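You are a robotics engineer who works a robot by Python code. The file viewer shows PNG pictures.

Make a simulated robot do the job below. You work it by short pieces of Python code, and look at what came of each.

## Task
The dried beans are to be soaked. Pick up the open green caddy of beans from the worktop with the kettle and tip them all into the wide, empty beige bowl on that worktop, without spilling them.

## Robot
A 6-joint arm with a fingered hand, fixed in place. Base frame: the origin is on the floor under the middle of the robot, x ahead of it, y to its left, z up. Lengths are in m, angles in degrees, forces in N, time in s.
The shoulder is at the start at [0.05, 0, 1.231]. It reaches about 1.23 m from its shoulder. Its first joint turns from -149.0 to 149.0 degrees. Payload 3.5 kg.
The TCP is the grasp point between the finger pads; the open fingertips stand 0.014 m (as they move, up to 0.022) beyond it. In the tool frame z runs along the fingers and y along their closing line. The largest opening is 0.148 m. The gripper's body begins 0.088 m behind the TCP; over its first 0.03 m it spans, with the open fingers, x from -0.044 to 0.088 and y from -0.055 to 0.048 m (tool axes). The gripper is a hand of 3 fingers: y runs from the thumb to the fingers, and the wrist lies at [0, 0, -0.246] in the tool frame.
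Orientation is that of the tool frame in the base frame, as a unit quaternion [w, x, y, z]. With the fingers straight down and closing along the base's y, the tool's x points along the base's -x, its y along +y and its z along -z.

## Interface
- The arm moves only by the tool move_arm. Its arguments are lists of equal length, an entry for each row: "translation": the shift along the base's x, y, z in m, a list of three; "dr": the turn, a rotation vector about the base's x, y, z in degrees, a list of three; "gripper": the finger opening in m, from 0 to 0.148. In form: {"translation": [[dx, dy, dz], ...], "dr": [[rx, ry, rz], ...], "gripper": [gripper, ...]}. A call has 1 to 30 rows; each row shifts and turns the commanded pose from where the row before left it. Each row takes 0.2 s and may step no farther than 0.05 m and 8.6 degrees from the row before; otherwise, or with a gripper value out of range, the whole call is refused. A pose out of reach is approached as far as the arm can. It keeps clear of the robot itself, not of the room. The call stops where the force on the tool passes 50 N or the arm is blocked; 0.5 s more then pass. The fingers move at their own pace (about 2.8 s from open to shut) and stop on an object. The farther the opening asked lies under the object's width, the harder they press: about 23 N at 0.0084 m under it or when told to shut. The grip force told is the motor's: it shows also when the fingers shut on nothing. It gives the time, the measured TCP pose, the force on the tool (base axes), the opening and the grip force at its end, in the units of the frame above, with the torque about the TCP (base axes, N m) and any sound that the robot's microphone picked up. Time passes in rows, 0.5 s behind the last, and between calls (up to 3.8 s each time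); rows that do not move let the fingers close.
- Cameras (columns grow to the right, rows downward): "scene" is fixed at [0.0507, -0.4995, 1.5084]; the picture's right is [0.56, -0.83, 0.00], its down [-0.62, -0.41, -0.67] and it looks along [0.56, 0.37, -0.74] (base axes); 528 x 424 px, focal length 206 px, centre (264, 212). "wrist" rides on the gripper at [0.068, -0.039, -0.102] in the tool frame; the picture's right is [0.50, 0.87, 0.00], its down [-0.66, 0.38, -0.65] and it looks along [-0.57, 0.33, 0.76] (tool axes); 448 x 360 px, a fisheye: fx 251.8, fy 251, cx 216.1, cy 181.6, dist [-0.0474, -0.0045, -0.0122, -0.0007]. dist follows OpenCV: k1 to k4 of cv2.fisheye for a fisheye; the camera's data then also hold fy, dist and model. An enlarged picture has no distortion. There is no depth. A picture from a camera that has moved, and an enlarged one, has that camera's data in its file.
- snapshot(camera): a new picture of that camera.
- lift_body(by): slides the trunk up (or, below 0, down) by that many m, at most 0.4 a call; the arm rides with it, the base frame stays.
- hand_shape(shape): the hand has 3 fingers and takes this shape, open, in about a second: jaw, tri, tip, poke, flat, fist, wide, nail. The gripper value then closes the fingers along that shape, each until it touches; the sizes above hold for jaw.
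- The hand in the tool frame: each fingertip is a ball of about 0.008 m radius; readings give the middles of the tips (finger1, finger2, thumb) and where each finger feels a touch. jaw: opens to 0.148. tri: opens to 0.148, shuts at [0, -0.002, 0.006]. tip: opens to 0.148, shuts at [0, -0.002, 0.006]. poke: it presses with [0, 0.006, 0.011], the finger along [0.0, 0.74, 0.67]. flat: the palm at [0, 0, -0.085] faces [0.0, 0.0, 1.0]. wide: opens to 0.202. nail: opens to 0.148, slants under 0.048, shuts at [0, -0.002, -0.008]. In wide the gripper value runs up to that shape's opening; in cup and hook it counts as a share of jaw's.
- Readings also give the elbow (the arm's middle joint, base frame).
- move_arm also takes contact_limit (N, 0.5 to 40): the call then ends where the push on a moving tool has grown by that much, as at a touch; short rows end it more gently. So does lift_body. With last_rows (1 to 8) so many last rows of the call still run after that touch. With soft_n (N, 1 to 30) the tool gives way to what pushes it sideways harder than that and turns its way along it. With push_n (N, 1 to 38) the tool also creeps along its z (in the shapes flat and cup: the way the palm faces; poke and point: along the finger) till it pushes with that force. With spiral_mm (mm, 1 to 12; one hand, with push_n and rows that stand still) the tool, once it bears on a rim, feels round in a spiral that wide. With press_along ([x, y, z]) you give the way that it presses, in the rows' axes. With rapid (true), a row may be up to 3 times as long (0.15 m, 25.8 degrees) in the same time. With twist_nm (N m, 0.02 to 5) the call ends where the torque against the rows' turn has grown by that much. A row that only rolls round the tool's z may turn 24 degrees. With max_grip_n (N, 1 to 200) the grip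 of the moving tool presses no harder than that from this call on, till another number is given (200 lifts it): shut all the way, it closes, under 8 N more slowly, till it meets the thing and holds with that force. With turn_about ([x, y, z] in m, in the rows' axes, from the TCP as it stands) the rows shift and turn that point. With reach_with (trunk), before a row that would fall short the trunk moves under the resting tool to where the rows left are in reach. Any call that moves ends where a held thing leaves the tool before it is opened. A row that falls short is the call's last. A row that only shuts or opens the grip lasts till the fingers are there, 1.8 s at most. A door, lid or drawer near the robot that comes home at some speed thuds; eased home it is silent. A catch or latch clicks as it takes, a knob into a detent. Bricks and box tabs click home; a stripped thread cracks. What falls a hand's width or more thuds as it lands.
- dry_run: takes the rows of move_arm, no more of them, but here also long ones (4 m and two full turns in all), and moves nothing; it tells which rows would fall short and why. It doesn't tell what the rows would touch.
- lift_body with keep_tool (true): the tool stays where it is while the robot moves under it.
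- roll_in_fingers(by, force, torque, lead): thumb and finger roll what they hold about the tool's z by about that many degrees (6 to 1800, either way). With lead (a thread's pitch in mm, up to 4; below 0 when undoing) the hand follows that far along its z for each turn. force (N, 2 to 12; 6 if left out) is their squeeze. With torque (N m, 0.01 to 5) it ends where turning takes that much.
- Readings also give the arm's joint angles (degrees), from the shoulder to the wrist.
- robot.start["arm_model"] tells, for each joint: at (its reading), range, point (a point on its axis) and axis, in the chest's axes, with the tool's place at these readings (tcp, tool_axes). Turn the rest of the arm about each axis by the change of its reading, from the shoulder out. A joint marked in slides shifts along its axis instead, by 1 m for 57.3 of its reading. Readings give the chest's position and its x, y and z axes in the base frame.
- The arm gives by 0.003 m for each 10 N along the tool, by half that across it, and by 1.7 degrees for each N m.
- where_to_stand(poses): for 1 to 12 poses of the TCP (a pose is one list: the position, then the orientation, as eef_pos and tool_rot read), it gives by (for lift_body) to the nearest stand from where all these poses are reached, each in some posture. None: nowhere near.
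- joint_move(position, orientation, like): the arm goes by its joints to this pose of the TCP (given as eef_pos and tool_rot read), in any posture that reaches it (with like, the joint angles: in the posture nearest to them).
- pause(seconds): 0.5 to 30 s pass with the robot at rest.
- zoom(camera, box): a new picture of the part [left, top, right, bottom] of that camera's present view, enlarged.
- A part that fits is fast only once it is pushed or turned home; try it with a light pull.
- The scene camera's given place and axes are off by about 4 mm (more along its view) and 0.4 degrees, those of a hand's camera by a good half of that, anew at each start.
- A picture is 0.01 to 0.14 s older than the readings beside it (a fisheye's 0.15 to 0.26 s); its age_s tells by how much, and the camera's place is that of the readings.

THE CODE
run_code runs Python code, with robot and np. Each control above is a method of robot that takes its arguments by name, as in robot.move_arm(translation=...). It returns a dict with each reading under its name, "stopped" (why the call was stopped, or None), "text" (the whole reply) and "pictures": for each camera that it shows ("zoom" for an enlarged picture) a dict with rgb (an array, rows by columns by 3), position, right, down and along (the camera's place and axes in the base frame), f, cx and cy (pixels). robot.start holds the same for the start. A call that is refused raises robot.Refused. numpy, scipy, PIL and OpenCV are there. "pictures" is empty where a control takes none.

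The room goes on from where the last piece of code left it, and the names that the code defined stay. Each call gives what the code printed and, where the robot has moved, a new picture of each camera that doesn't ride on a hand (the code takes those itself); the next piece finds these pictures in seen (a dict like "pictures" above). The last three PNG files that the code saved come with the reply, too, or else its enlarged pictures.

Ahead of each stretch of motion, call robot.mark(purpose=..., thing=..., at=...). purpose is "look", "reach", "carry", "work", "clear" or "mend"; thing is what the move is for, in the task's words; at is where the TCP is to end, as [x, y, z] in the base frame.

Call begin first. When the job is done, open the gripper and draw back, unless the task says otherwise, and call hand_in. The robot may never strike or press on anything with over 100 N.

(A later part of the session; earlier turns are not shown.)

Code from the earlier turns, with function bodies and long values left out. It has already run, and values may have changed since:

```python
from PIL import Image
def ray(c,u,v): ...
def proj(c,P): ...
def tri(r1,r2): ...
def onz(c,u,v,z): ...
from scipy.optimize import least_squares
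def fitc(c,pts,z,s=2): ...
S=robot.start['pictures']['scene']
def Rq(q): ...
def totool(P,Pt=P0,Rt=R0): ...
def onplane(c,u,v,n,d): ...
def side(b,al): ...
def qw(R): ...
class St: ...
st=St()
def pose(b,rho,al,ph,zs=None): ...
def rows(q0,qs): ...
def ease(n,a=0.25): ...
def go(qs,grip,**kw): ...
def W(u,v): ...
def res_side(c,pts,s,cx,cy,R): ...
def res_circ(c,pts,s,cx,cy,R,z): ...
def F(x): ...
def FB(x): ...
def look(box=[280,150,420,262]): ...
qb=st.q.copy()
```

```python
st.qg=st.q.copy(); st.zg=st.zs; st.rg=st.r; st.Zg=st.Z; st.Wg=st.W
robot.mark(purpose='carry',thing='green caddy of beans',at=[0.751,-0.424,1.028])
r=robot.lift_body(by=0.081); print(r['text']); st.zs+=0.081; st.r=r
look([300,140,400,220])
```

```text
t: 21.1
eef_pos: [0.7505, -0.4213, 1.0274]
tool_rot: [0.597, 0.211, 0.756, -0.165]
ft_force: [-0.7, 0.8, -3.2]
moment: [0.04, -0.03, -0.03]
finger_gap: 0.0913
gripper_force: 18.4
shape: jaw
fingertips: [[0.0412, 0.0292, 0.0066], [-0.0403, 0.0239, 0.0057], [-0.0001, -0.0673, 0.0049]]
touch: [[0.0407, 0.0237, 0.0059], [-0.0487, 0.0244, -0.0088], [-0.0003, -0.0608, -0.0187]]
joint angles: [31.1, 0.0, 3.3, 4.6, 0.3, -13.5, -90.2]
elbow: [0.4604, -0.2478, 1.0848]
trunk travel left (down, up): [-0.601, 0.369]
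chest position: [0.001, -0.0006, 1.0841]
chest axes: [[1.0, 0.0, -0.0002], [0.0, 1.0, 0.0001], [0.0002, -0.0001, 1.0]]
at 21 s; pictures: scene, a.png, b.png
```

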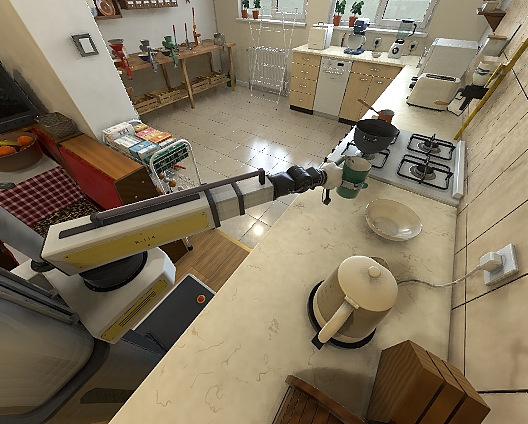

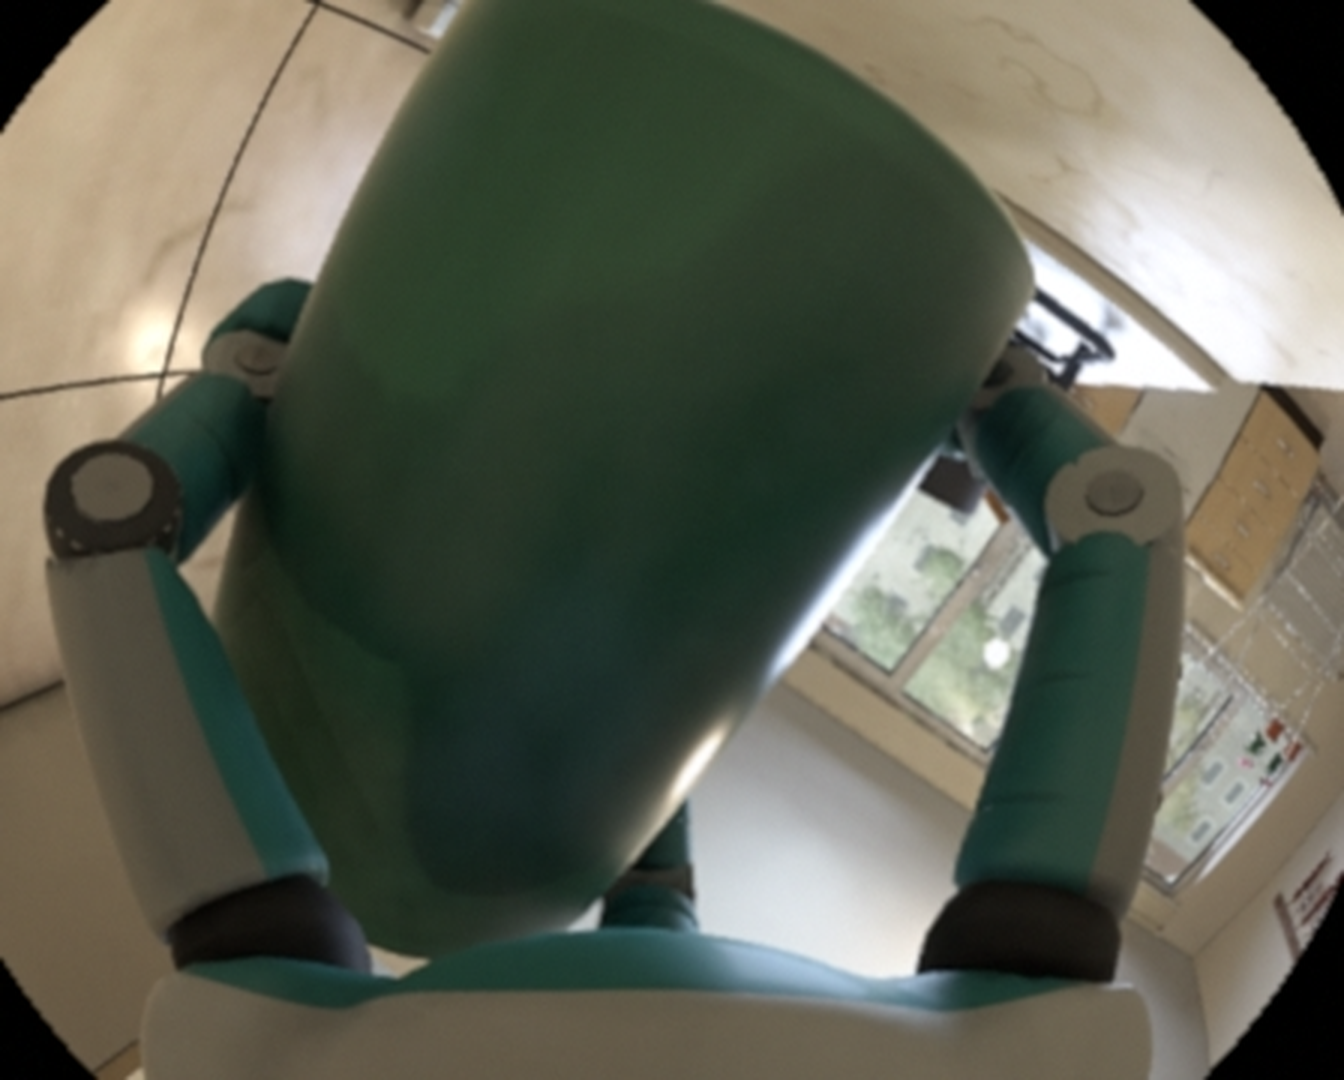

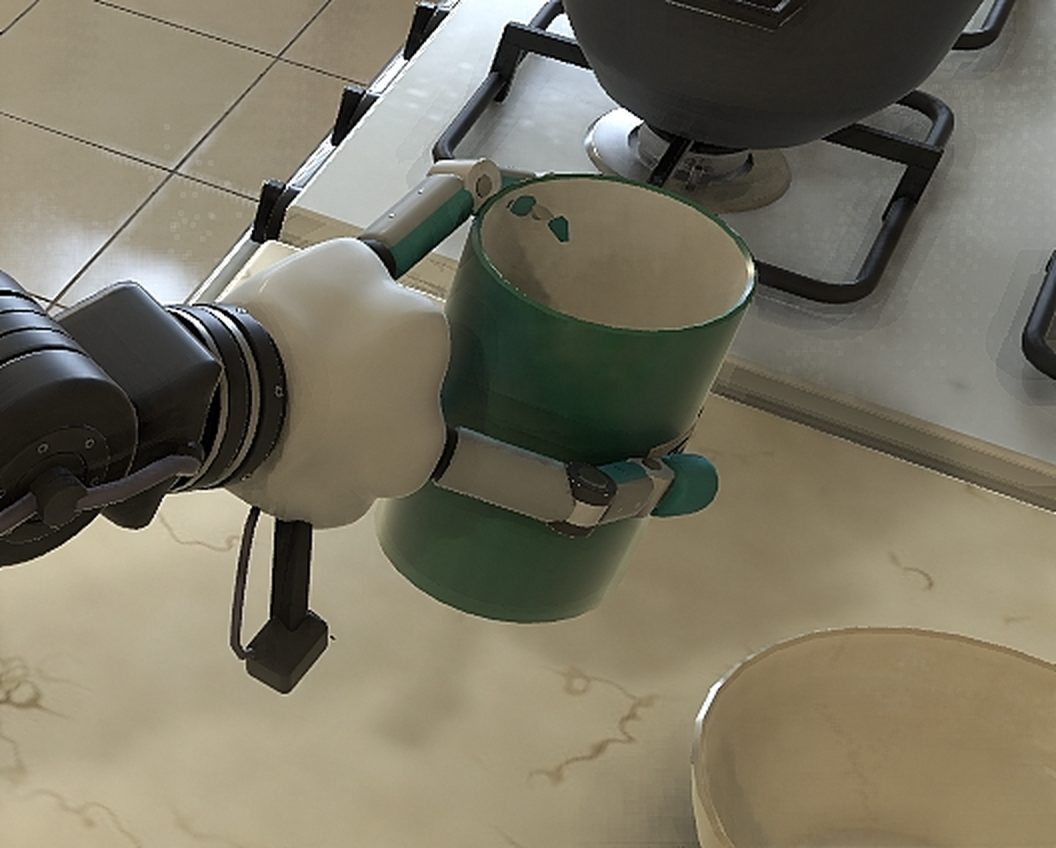

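```python
RC=0.0448;HC=0.1295
def frame(ax):
    ax=ax/np.linalg.norm(ax); e1=np.cross(ax,[0.3,0.9,0.1]);e1/=np.linalg.norm(e1); return ax,e1,np.cross(ax,e1)
def circ(c0,ax,R,n=720):
    ax,e1,e2=frame(ax); th=np.linspace(0,2*np.pi,n,endpoint=False); return c0+R*(np.outer(np.cos(th),e1)+np.outer(np.sin(th),e2))
def rc3(c,pts,s,P): return [np.min(np.linalg.norm(np.cross(P-c['position'],ray(c,u/s,v/s)[1]),axis=1)) for u,v in pts]
def rs3(c,pts,s,c0,ax):
    o=[]
    for u,v in pts:
        p,d=ray(c,u/s,v/s); n=np.cross(d,ax);n/=np.linalg.norm(n); o.append(abs((c0-p)@n)-RC)
    return o
rimS=[(472,232),(492,196),(540,176),(590,174),(660,187),(720,217),(757,270),(735,312),(680,331),(620,331),(550,310),(495,273)]
baseS=[(378,530),(400,572),(450,605),(520,623),(570,619),(596,606)]
sW=[(450,20),(400,110),(350,205),(315,280),(225,590),(1010,335),(930,450),(850,560),(760,700),(680,810)]
bW=[(760,20),(850,70),(930,135),(1000,210)]
def FC(x):
    c0=x[:3];ax=np.array([x[3],x[4],1]);ax/=np.linalg.norm(ax)
    return np.r_[rc3(st.Z,rimS,2,circ(c0,ax,RC,2000)),rc3(st.Z,baseS,2,circ(c0-HC*ax,ax,RC,2000)),rs3(st.W,sW,3,c0,ax),rc3(st.W,bW,3,circ(c0-HC*ax,ax,RC,2000))]
s=least_squares(FC,[0.735,-0.435,1.09,0,0],x_scale=[1e-3]*3+[1e-2]*2);print(s.x.round(4),np.abs(s.fun).max())
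Pn,Rn=np.array(st.r['eef_pos']),Rq(st.r['tool_rot'])
ax=np.array([s.x[3],s.x[4],1]);ax/=np.linalg.norm(ax)
mouth_t=Rn.inv().apply(s.x[:3]-Pn);ax_t=Rn.inv().apply(ax);print(mouth_t,ax_t)
B=np.array([0.717,-0.6185]);RB=0.0945;ZB=0.941
def lip(q):
    p,R=pose(*q);a=R.apply(ax_t);m=p+R.apply(mouth_t)
    dn=np.array([0,0,-1.])+a*a[2]; dn/=max(np.linalg.norm(dn),1e-6)
    return m+RC*dn,a
# point clouds in tool frame
cad=np.vstack([circ(mouth_t-h*ax_t,ax_t,RC,60) for h in np.linspace(0,HC,20)])
def seg(a,b,n=8): return np.linspace(a,b,n)
thumb=np.vstack([seg([0,-0.04,-0.09],[0,-0.075,-0.052]),seg([0,-0.075,-0.052],[0,-0.069,-0.018]),seg([0,-0.069,-0.018],[0,-0.067,0.006])])
camp=np.array([[x,y,z] for x in(0.06,0.088) for y in(-0.055,-0.03) for z in(-0.125,-0.088)])
th=np.linspace(0,2*np.pi,180)
prof=[(0,0.882),(0.02,0.882),(0.045,0.882),(0.06,0.889),(0.075,0.902),(0.085,0.917),(0.092,0.932),(RB,ZB)]
bowl=np.vstack([np.stack([B[0]+r_*np.cos(th),B[1]+r_*np.sin(th),0*th+z_],1) for r_,z_ in prof])
from scipy.spatial import cKDTree
bt=cKDTree(bowl)
def clear(q):
    p,R=pose(*q)
    return [round(float(bt.query(p+R.apply(X))[0].min()-r_),3) for X,r_ in((cad,0),(thumb,0.011),(camp,0))]
def solve(ph,al,back):
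    def f(x):
        l,a=lip([x[0],x[1],al,ph]); h=a[:2]/np.linalg.norm(a[:2]); return l[:2]-(B-back*h)
    x=least_squares(f,[-38,0.68]).x; return np.array([x[0],x[1],al,ph])
for ph in (40,50,60,70,80,90,100,110,120,130,140,150):
    q=solve(ph,13.6,0.025);l,a=lip(q);print(q.round(3),'lip',l.round(3),'tilt',round(np.degrees(np.arccos(a[2]))),clear(q))
```

```text
[ 0.7334 -0.4356  1.0919 -0.0148  0.0017] 0.0020984570457485835
[-0.06110523 -0.02091553 -0.02204582] [-0.96934883 -0.00378588 -0.24565933]
[-35.589   0.683  13.6    40.   ] lip [ 0.734 -0.6    1.038] tilt 39 [0.007, 0.042, 0.054]
[-35.613   0.686  13.6    50.   ] lip [ 0.734 -0.6    1.022] tilt 49 [0.016, 0.031, 0.062]
[-35.805   0.69   13.6    60.   ] lip [ 0.734 -0.601  1.007] tilt 58 [0.02, 0.022, 0.07]
[-36.16    0.693  13.6    70.   ] lip [ 0.735 -0.601  0.993] tilt 68 [0.022, 0.015, 0.077]
[-36.666   0.696  13.6    80.   ] lip [ 0.736 -0.602  0.98 ] tilt 77 [0.023, 0.011, 0.082]
[-37.305   0.7    13.6    90.   ] lip [ 0.736 -0.603  0.968] tilt 87 [0.024, 0.01, 0.086]
[-38.057   0.702  13.6   100.   ] lip [ 0.737 -0.604  0.959] tilt 96 [0.025, 0.011, 0.09]
[-38.897   0.704  13.6   110.   ] lip [ 0.738 -0.605  0.951] tilt 106 [0.028, 0.014, 0.095]
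[-39.795   0.705  13.6   120.   ] lip [ 0.739 -0.607  0.945] tilt 115 [0.033, 0.02, 0.101]
[-40.719   0.705  13.6   130.   ] lip [ 0.74  -0.609  0.942] tilt 123 [0.039, 0.027, 0.109]
[-41.629   0.704  13.6   140.   ] lip [ 0.741 -0.612  0.941] tilt 132 [0.047, 0.037, 0.119]
[-42.478   0.701  13.6   150.   ] lip [ 0.742 -0.616  0.943] tilt 139 [0.054, 0.048, 0.132]
at 21 s; pictures: none, as the robot has not moved
```

```python
AL=13.6
def pourq(ph): return solve(ph,AL,0.025)
phs=np.r_[np.cumsum([0.8,1.8,3,4,4.6,5,5,5,5,5,4.8,4.5,4.2,3.8,3.4,3,2.6,2.3,2,2,2,1.8,1.6,1.2])]
print(phs)
q60=pourq(62)
qs=[]
for ph in phs:
    if ph<62:
        u=ph/62; u=u*u*(3-2*u)*0.6+0.4*u
        qs.append(np.array([*(st.q[:2]+(q60[:2]-st.q[:2])*u),AL,ph]))
    else: qs.append(pourq(ph))
for q in qs:
    l,a=lip(q);print(q.round(3),round(np.linalg.norm(l[:2]-B),3),round(np.degrees(np.arccos(a[2]))),clear(q))
T,D=rows(st.q,qs);print(robot.dry_run(translation=T,dr=D,gripper=[0.0]*len(T))['text'])
```

```text
[ 0.8  2.6  5.6  9.6 14.2 19.2 24.2 29.2 34.2 39.2 44.  48.5 52.7 56.5
 59.9 62.9 65.5 67.8 69.8 71.8 73.8 75.6 77.2 78.4]
[-31.176   0.58   13.6     0.8  ] 0.161 1 [0.048, 0.083, 0.128]
[-31.244   0.581  13.6     2.6  ] 0.145 3 [0.047, 0.08, 0.128]
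[-31.386   0.585  13.6     5.6  ] 0.136 6 [0.046, 0.076, 0.128]
[-31.625   0.59   13.6     9.6  ] 0.127 10 [0.045, 0.07, 0.124]
[-31.959   0.598  13.6    14.2  ] 0.115 14 [0.042, 0.063, 0.119]
[-32.38    0.608  13.6    19.2  ] 0.102 19 [0.038, 0.056, 0.112]
[-32.842   0.619  13.6    24.2  ] 0.089 24 [0.034, 0.049, 0.105]
[-33.329   0.631  13.6    29.2  ] 0.076 29 [0.029, 0.043, 0.097]
[-33.822   0.642  13.6    34.2  ] 0.063 33 [0.025, 0.038, 0.089]
[-34.304   0.654  13.6    39.2  ] 0.051 38 [0.022, 0.035, 0.082]
[-34.74    0.664  13.6    44.   ] 0.041 43 [0.02, 0.032, 0.077]
[-35.109   0.673  13.6    48.5  ] 0.034 47 [0.019, 0.03, 0.073]
[-35.409   0.68   13.6    52.7  ] 0.029 51 [0.019, 0.027, 0.071]
[-35.633   0.685  13.6    56.5  ] 0.026 55 [0.019, 0.024, 0.07]
[-35.79    0.689  13.6    59.9  ] 0.025 58 [0.02, 0.022, 0.071]
[-35.892   0.691  13.6    62.9  ] 0.025 61 [0.021, 0.02, 0.072]
[-35.981   0.692  13.6    65.5  ] 0.025 64 [0.021, 0.018, 0.074]
[-36.069   0.692  13.6    67.8  ] 0.025 66 [0.022, 0.017, 0.075]
[-36.151   0.693  13.6    69.8  ] 0.025 68 [0.022, 0.015, 0.077]
[-36.24    0.694  13.6    71.8  ] 0.025 70 [0.022, 0.014, 0.078]
[-36.335   0.694  13.6    73.8  ] 0.025 72 [0.023, 0.014, 0.079]
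[-36.426   0.695  13.6    75.6  ] 0.025 73 [0.023, 0.013, 0.08]
[-36.51    0.696  13.6    77.2  ] 0.025 75 [0.023, 0.012, 0.081]
[-36.575   0.696  13.6    78.4  ] 0.025 76 [0.023, 0.012, 0.081]
every row is in reach
fingertips at the last pose, as now bent (base frame): [[0.837, -0.526, 1.046], [0.791, -0.592, 1.057], [0.784, -0.561, 0.963]]
at 21 s; pictures: scene
```

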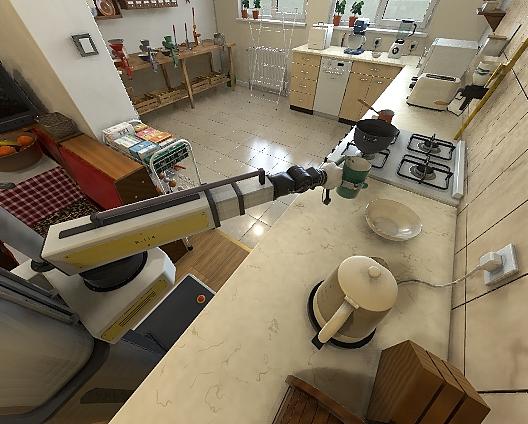

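```python
robot.mark(purpose='carry',thing='green caddy of beans',at=[float(v) for v in pose(*qs[-1])[0]])
r=go(qs,0.0)
look([335,160,435,240])
print(proj(st.Z,[lip(st.q)[0]])*2)
```

```text
t: 26.8
eef_pos: [0.8012, -0.5551, 1.0288]
tool_rot: [0.575, 0.663, 0.425, 0.221]
ft_force: [0.0, 0.6, -3.2]
moment: [-0.04, -0.02, -0.05]
finger_gap: 0.0812
gripper_force: 17.8
shape: jaw
fingertips: [[0.03, 0.0323, 0.0055], [-0.028, 0.0263, 0.0046], [-0.0003, -0.0638, 0.0054]]
touch: [[0.0286, 0.0266, 0.0051], [-0.0336, 0.0235, -0.0064], [0.0005, -0.0594, -0.0177]]
joint angles: [36.6, 0.0, 6.7, 8.0, 0.9, -13.8, -12.5]
elbow: [0.5278, -0.3586, 1.0894]
joints allow a turn about the tool's z of: [180.0, -160.0]
trunk travel left (down, up): [-0.601, 0.369]
chest position: [-0.0001, 0.0001, 1.0882]
chest axes: [[1.0, 0.0, -0.0002], [0.0, 1.0, 0.0001], [0.0002, -0.0001, 1.0]]
err [0.0005 0.0019 0.0006] [0.17 0.29 0.27]
[[627.16492981 466.82583231]]
at 27 s; pictures: scene, a.png, b.png
```

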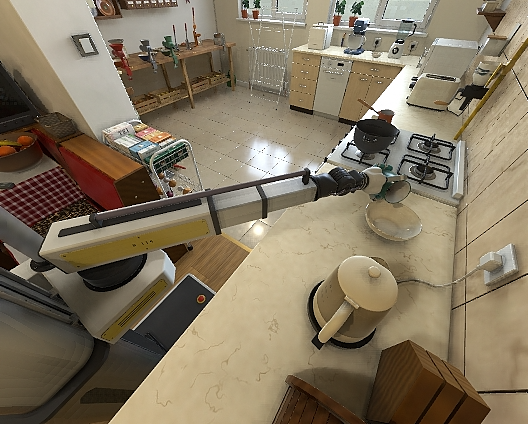

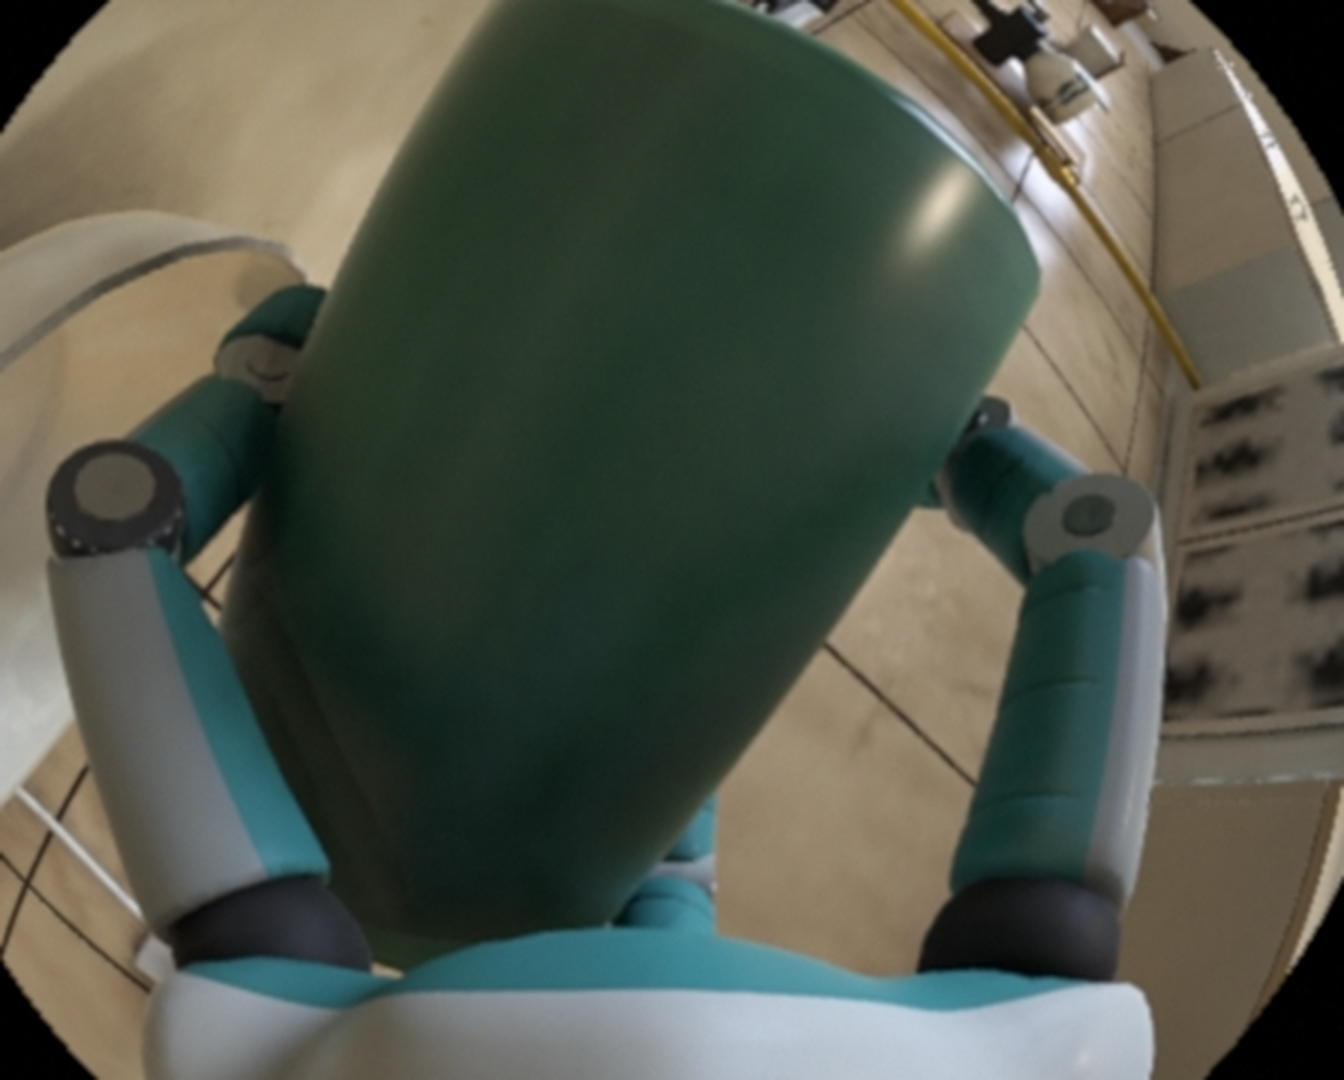

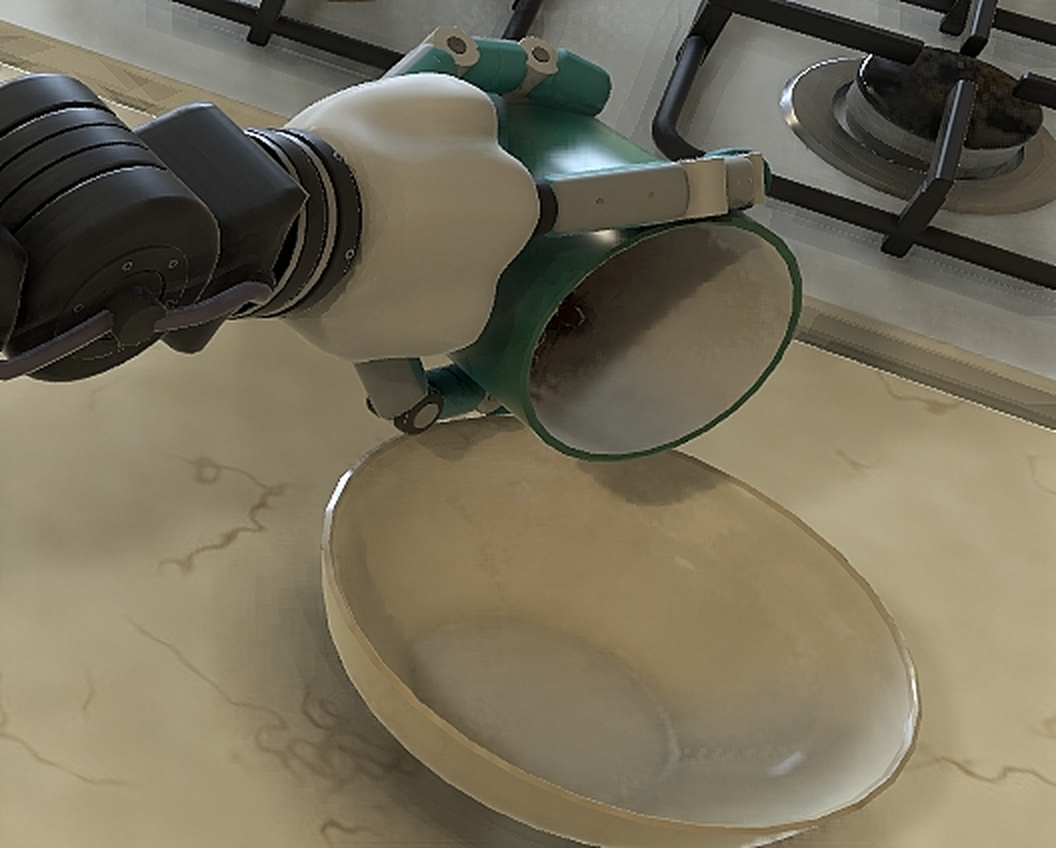

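```python
phs=st.q[3]+np.cumsum([0.6,1.1]+[1.5]*20+[1.2,0.8])
qs=[pourq(p) for p in phs]
robot.mark(purpose='work',thing='beans into the beige bowl',at=[float(v) for v in pose(*qs[-1])[0]])
r=go(qs,0.0)
print(st.q)
look([335,165,435,245])
```

```text
t: 32.4
eef_pos: [0.7815, -0.594, 1.0271]
tool_rot: [0.498, 0.76, 0.195, 0.369]
ft_force: [-0.6, -0.9, -2.8]
moment: [-0.04, 0.02, 0.02]
finger_gap: 0.0811
gripper_force: 18.1
shape: jaw
fingertips: [[0.0278, 0.0319, 0.0052], [-0.028, 0.0263, 0.0046], [-0.0003, -0.0638, 0.0054]]
touch: [[0.028, 0.0269, 0.0048], [-0.0335, 0.0241, -0.0052], [-0.0003, -0.0596, -0.0179]]
joint angles: [39.0, 0.0, 6.9, 8.2, -0.4, -13.4, 22.4]
elbow: [0.5184, -0.3812, 1.0859]
joints allow a turn about the tool's z of: [150.0, -190.0]
trunk travel left (down, up): [-0.601, 0.369]
chest position: [0.0012, 0.0002, 1.0852]
chest axes: [[1.0, 0.0, -0.0002], [0.0, 1.0, 0.0002], [0.0002, -0.0002, 1.0]]
err [-0.0005  0.0005 -0.0011] [-0.1  -0.19 -0.  ]
[-39.08200939   0.70419775  13.6        112.1       ]
at 34 s; pictures: scene, a.png, b.png
```

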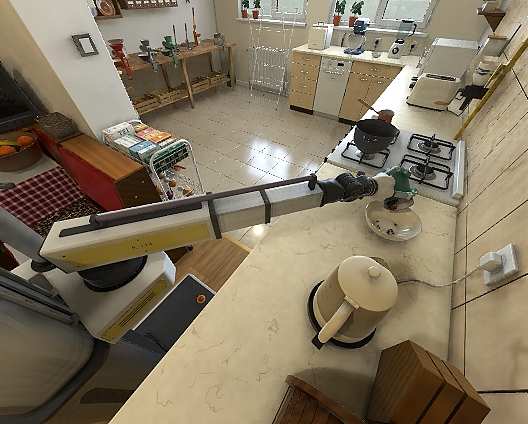

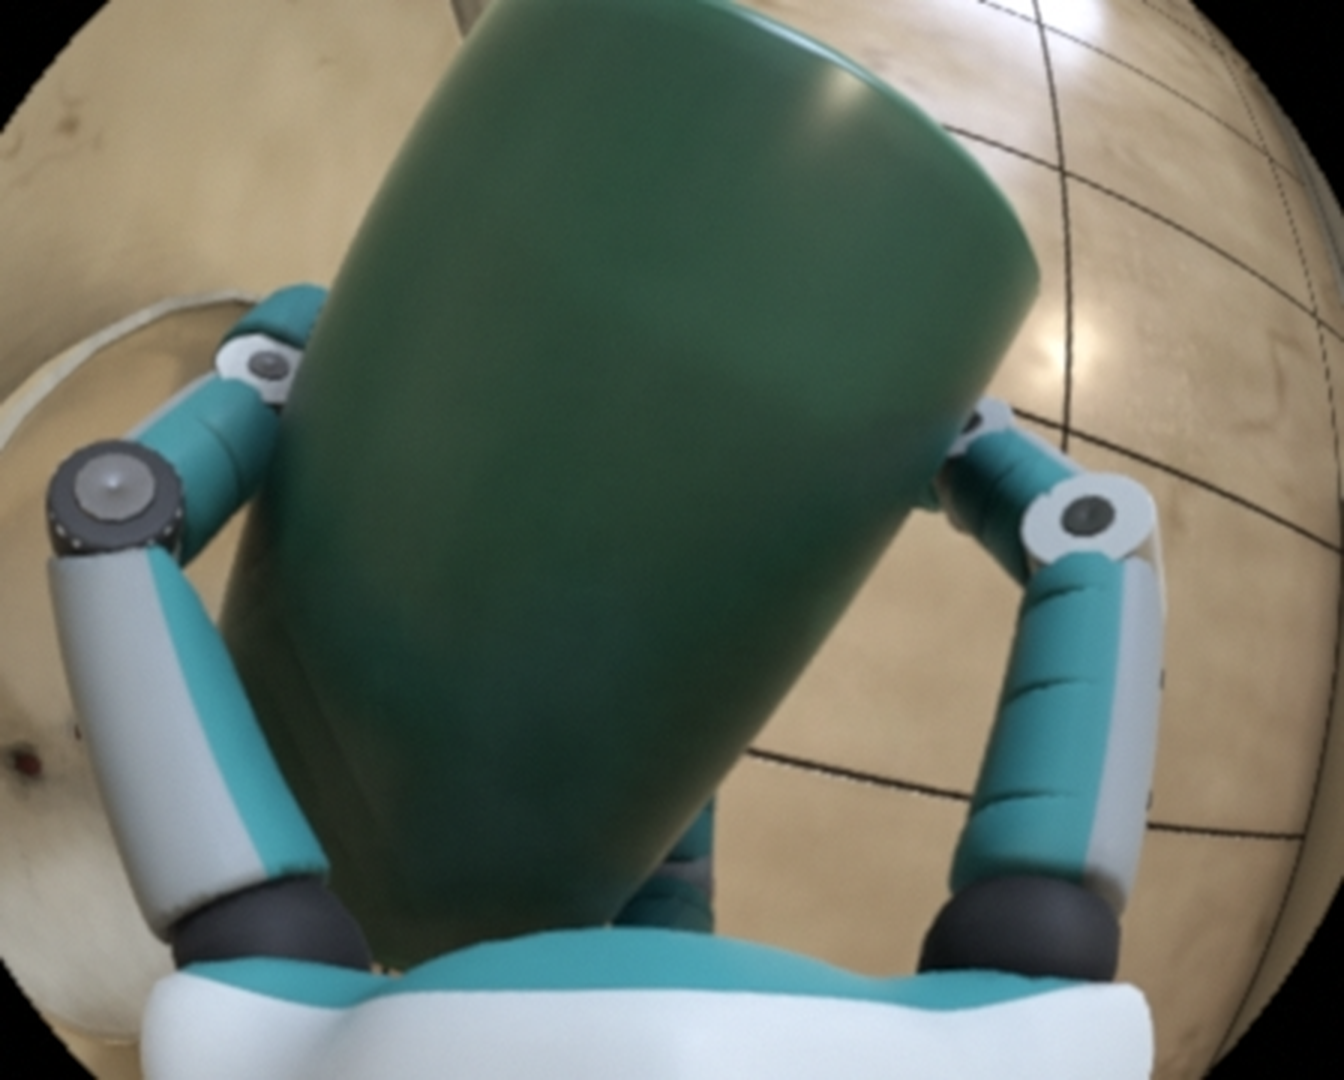

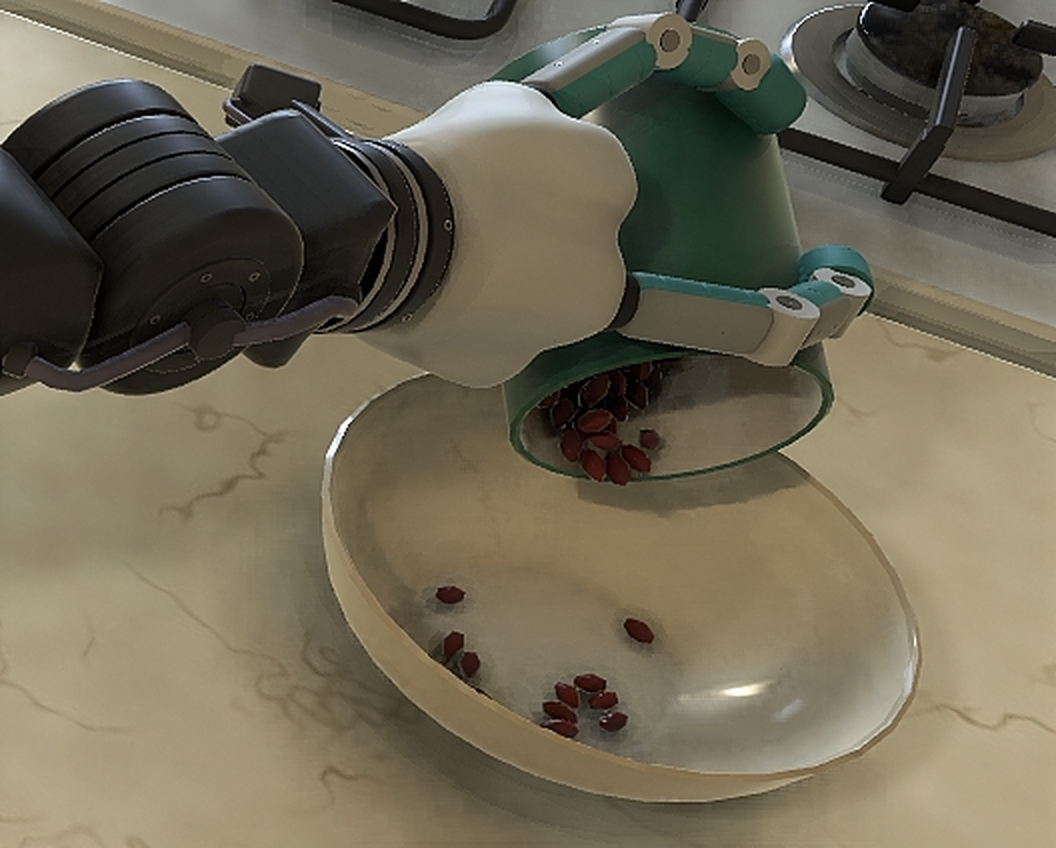

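```python
phs=st.q[3]+np.cumsum([0.5]+[0.8]*14+[1,1,1.2,1.4,1.6,1.8,2,2,2.2,2.4,2.4,2.4,2,1.4,0.7])
qs=[pourq(p) for p in phs]
robot.mark(purpose='work',thing='beans into the beige bowl',at=[float(v) for v in pose(*qs[-1])[0]])
r=go(qs,0.0)
print(st.q,lip(st.q))
look([335,165,445,253])
```

```text
t: 41.1
eef_pos: [0.7447, -0.634, 1.0286]
tool_rot: [0.369, 0.781, -0.08, 0.498]
ft_force: [-0.3, -0.5, -1.0]
moment: [0.0, 0.01, -0.02]
finger_gap: 0.0809
gripper_force: 18.4
shape: jaw
fingertips: [[0.0278, 0.0319, 0.0052], [-0.028, 0.0263, 0.0046], [-0.0003, -0.0638, 0.0054]]
touch: [[0.0283, 0.0271, 0.0045], [-0.0342, 0.0236, -0.0063], [0.0001, -0.0587, -0.0171]]
joint angles: [42.4, 0.0, 6.9, 8.1, 0.0, -13.5, 59.3]
elbow: [0.4918, -0.4034, 1.0868]
joints allow a turn about the tool's z of: [110.0, -230.0]
trunk travel left (down, up): [-0.601, 0.369]
chest position: [0.0011, 0.0002, 1.0856]
chest axes: [[1.0, 0.0, -0.0001], [0.0, 1.0, 0.0002], [0.0001, -0.0002, 1.0]]
err [0.0007 0.0002 0.0004] [-0.11 -0.14  0.03]
[-42.42166726   0.70126451  13.6        149.3       ] (array([ 0.74186021, -0.61585991,  0.94254674]), array([-0.6529271 , -0.06933928, -0.75424019]))
at 41 s; pictures: scene, a.png, b.png
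```

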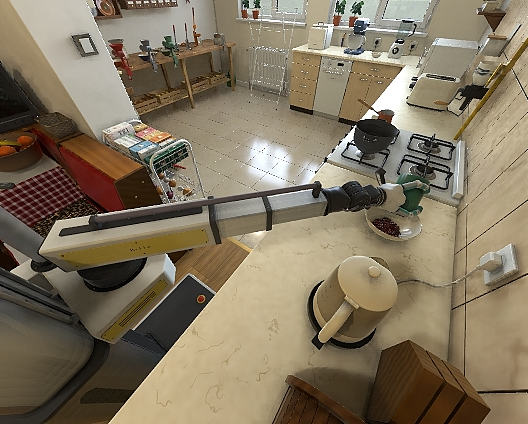

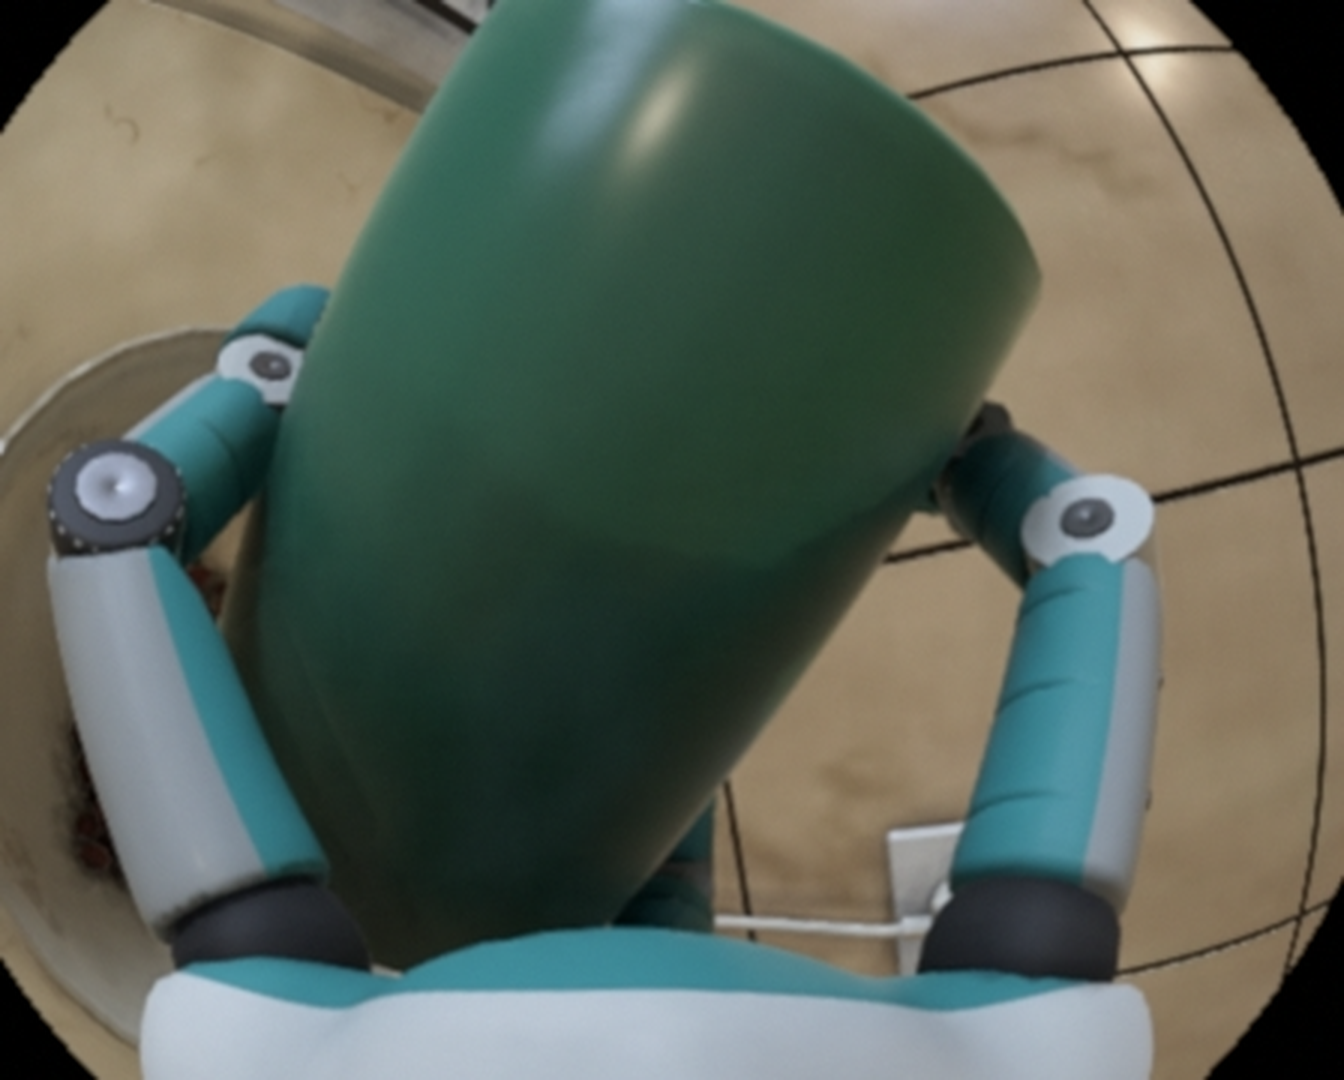

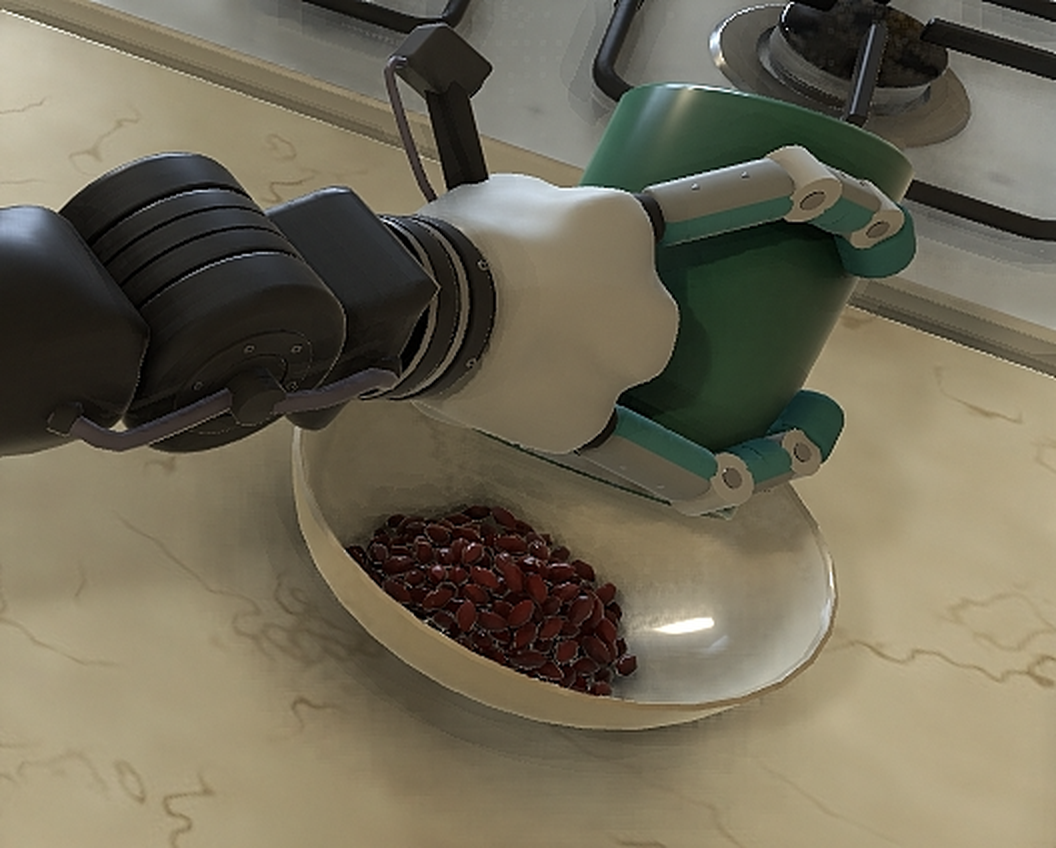

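```python
qhome=st.qg.copy(); qhome[0]-=0.25; qhome[1]+=0.002
def backq(ph):
    if ph>=62: return pourq(ph)
    u=ph/62; u=u*u*(3-2*u)*0.6+0.4*u
    return np.array([*(qhome[:2]+(q60[:2]-qhome[:2])*u),AL,ph])
for ph in range(20,100,10):
    q=backq(ph);p,R=pose(*q);a=R.apply(ax_t);m=p+R.apply(mouth_t);d=S['position']-m;d/=np.linalg.norm(d)
    print(ph,np.degrees(np.arccos(a@d)).round(1),clear(q))
zz=robot.zoom(camera='scene',box=[290,150,470,294])['pictures']['zoom']
Image.fromarray(zz['rgb']).resize((1056,848),Image.LANCZOS).save('a.png')
```

```text
20 47.7 [0.035, 0.054, 0.108]
30 44.5 [0.027, 0.042, 0.094]
40 42.8 [0.021, 0.035, 0.08]
50 42.6 [0.018, 0.029, 0.072]
60 43.8 [0.02, 0.022, 0.071]
70 46.2 [0.022, 0.015, 0.077]
80 49.8 [0.023, 0.011, 0.082]
90 54.3 [0.024, 0.01, 0.086]
at 41 s; pictures: a.png
```

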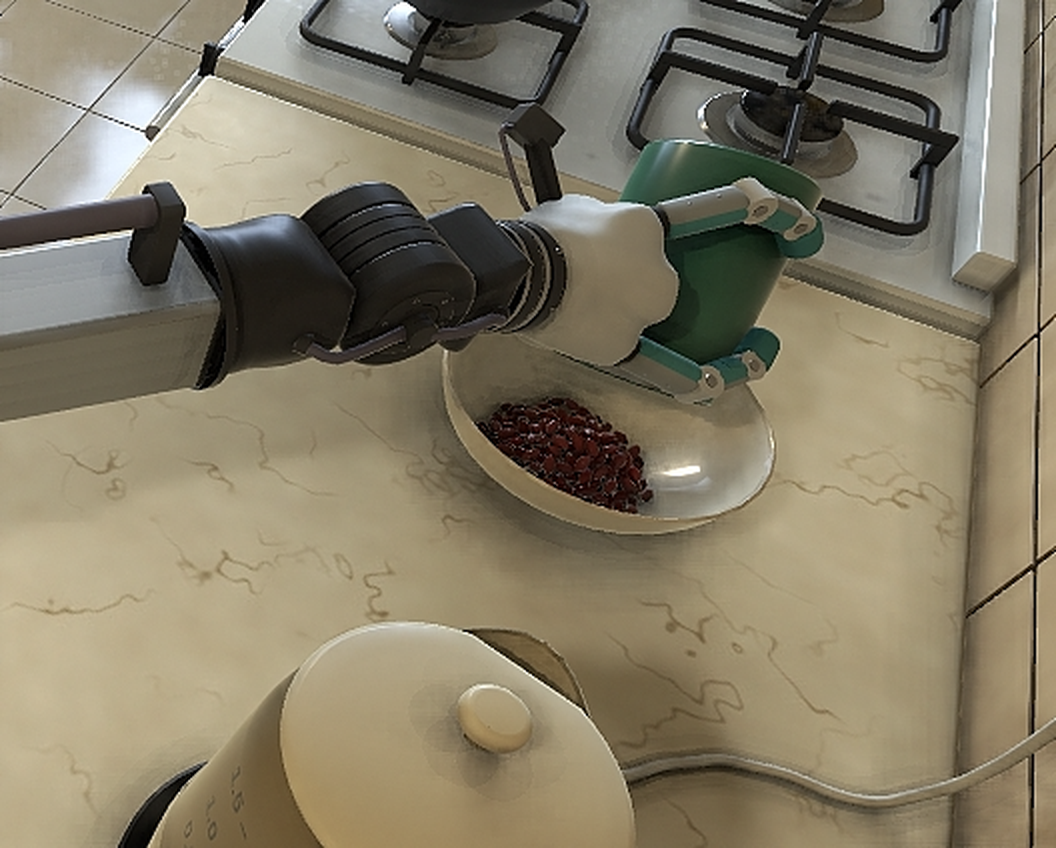

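```python
phs=st.q[3]+(76-st.q[3])*ease(14,0.3)
qs=[backq(p) for p in phs]
robot.mark(purpose='carry',thing='green caddy',at=[float(v) for v in pose(*qhome,zs=st.zg)[0]])
r=go(qs,0.0)
look([365,165,430,217])
```

```text
t: 44.0
eef_pos: [0.7999, -0.554, 1.0287]
tool_rot: [0.581, 0.654, 0.437, 0.211]
ft_force: [-0.1, 0.9, -1.3]
moment: [-0.02, -0.04, 0.04]
finger_gap: 0.0808
gripper_force: 18.0
shape: jaw
fingertips: [[0.0278, 0.0319, 0.0052], [-0.028, 0.0263, 0.0046], [-0.0003, -0.0638, 0.0054]]
touch: [[0.028, 0.0271, 0.0048], [-0.0326, 0.0243, -0.006], [0.0, -0.0589, -0.0169]]
joint angles: [36.5, 0.0, 6.7, 7.9, 1.0, -13.6, -14.9]
elbow: [0.5265, -0.353, 1.0857]
joints allow a turn about the tool's z of: [190.0, -160.0]
trunk travel left (down, up): [-0.601, 0.369]
chest position: [-0.0, -0.0003, 1.085]
chest axes: [[1.0, 0.0, -0.0002], [0.0, 1.0, 0.0001], [0.0002, -0.0001, 1.0]]
err [-0.0014  0.0008  0.0005] [ 0.21 -0.06  0.11]
at 44 s; pictures: scene, a.png, b.png
```

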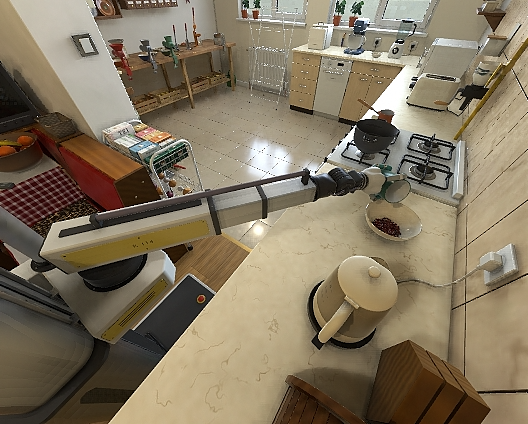

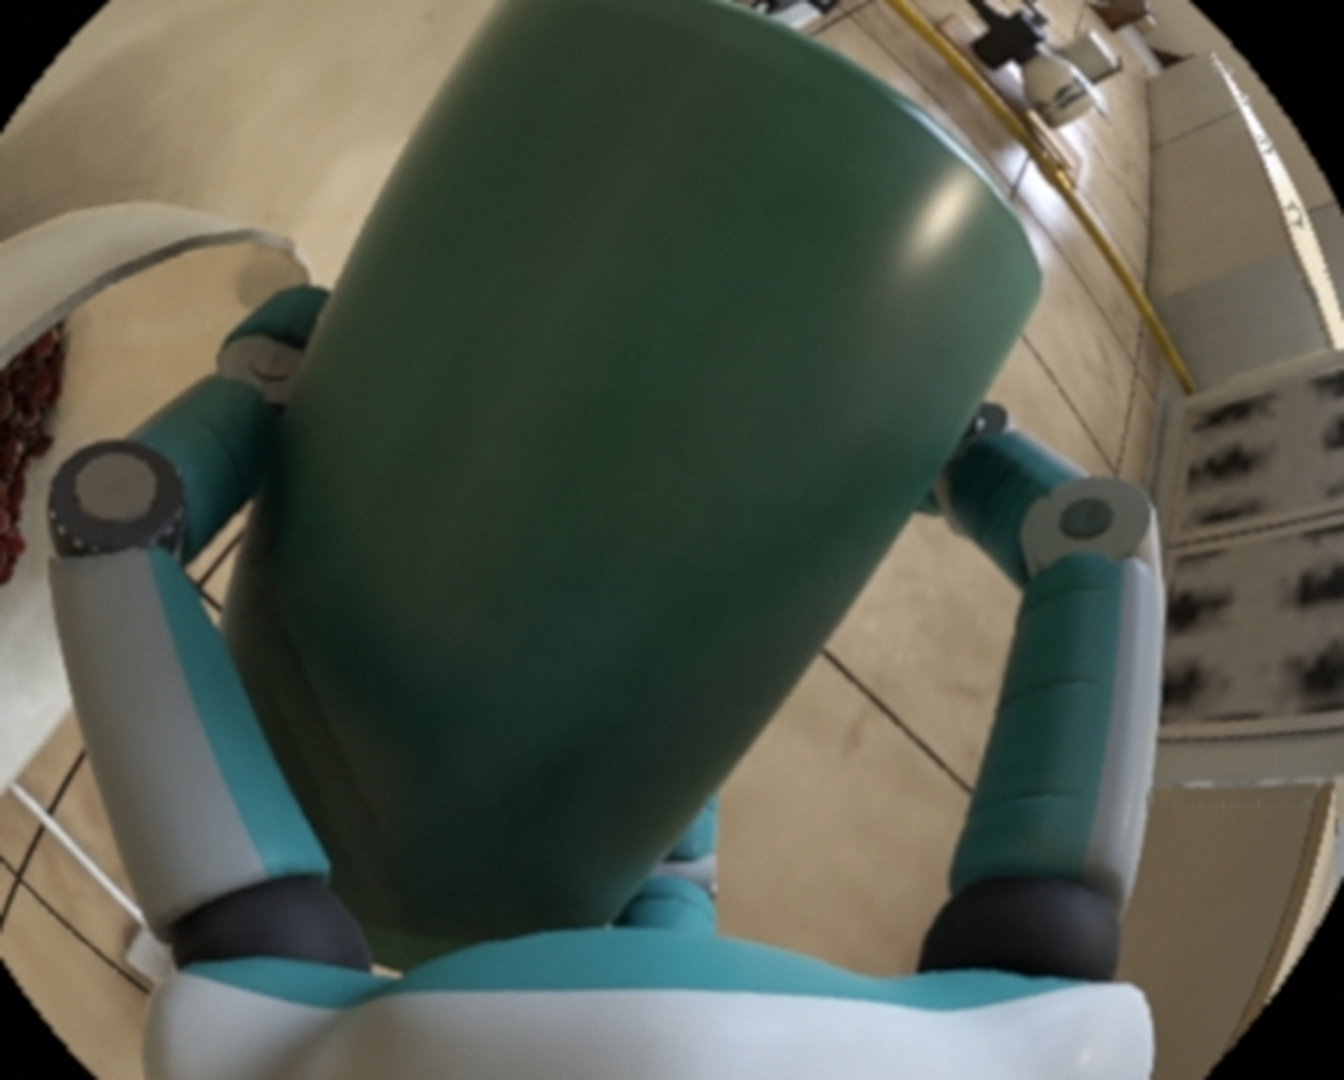

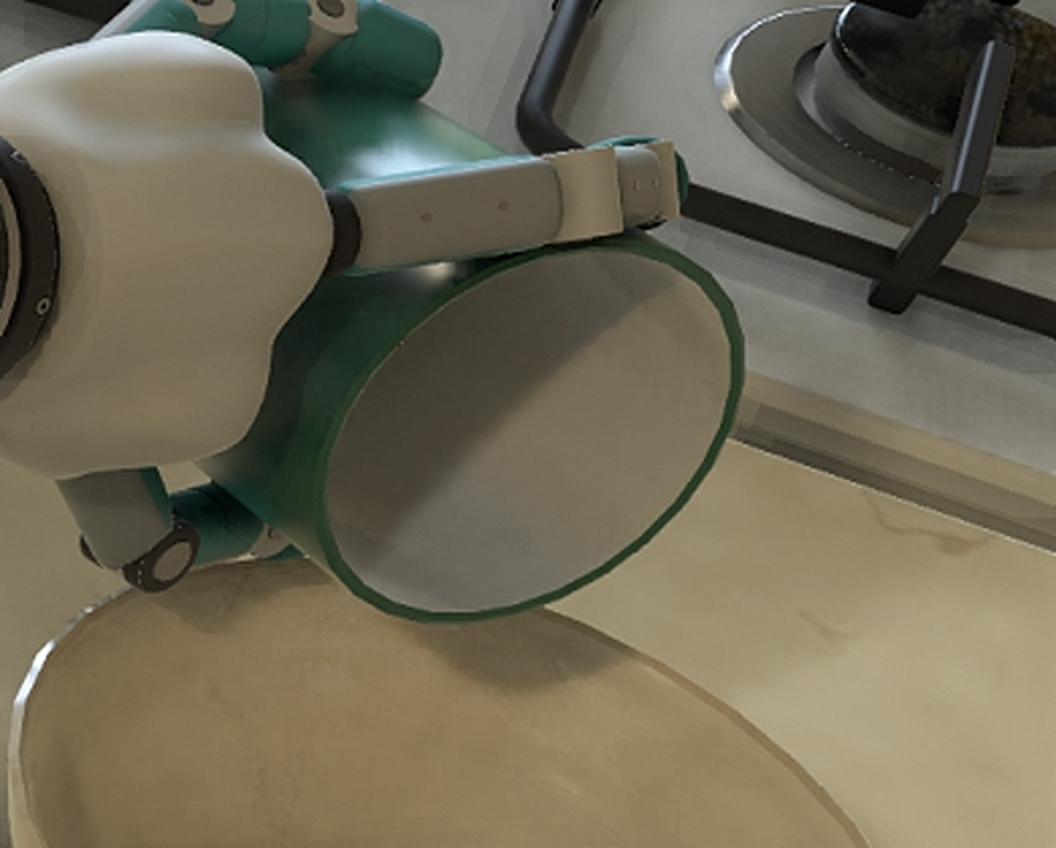

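```python
phs=st.q[3]*(1-ease(15,0.3))
qs=[backq(p) for p in phs]
robot.mark(purpose='carry',thing='green caddy',at=[float(v) for v in pose(*qhome,zs=st.zg)[0]])
r=go(qs,0.0)
if r['stopped'] is None:
    z0=r['eef_pos'][2]
    r=robot.lift_body(by=-0.084,contact_limit=3); print(r['text']); st.r=r
look([300,150,400,230])
```

```text
t: 47.3
eef_pos: [0.7498, -0.4268, 1.0271]
tool_rot: [0.595, 0.212, 0.757, -0.167]
ft_force: [0.5, -0.8, -2.0]
moment: [-0.02, -0.04, 0.01]
finger_gap: 0.0808
gripper_force: 18.0
shape: jaw
fingertips: [[0.028, 0.0322, 0.0039], [-0.028, 0.0263, 0.0046], [-0.0003, -0.0638, 0.0054]]
touch: [[0.0286, 0.0278, 0.0043], [-0.0332, 0.0247, -0.006], [0.0009, -0.0603, -0.0164]]
joint angles: [31.4, 0.0, 3.5, 4.6, 0.4, -13.6, -90.4]
elbow: [0.4606, -0.2504, 1.0872]
joints allow a turn about the tool's z of: [260.0, -80.0]
trunk travel left (down, up): [-0.601, 0.369]
chest position: [-0.0, -0.0002, 1.0847]
chest axes: [[1.0, 0.0, -0.0002], [0.0, 1.0, 0.0], [0.0002, 0.0, 1.0]]
err [-0.0001  0.0005 -0.0011] [0.   0.06 0.09]
t: 52.8
eef_pos: [0.7508, -0.4262, 0.9476]
tool_rot: [0.595, 0.211, 0.757, -0.168]
ft_force: [-0.7, 0.2, 4.3]
moment: [0.03, 0.23, -0.01]
finger_gap: 0.0808
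gripper_force: 18.0
shape: jaw
fingertips: [[0.0264, 0.0328, 0.0051], [-0.028, 0.0252, 0.0043], [-0.0003, -0.0638, 0.0054]]
touch: [[0.0272, 0.0271, 0.0039], [-0.0335, 0.0239, -0.0056], [-0.0001, -0.0588, -0.0167]]
joint angles: [31.3, 0.0, 3.5, 4.6, 0.0, -13.6, -90.2]
elbow: [0.4622, -0.2505, 1.0069]
trunk travel left (down, up): [-0.521, 0.449]
chest position: [-0.0006, -0.0008, 1.0045]
chest axes: [[1.0, 0.0, 0.0003], [0.0, 1.0, -0.0002], [-0.0003, 0.0002, 1.0]]
stopped: the force on the tool changed by as much as was asked; the commanded pose is now the measured one
at 53 s; pictures: scene, a.png, b.png
```

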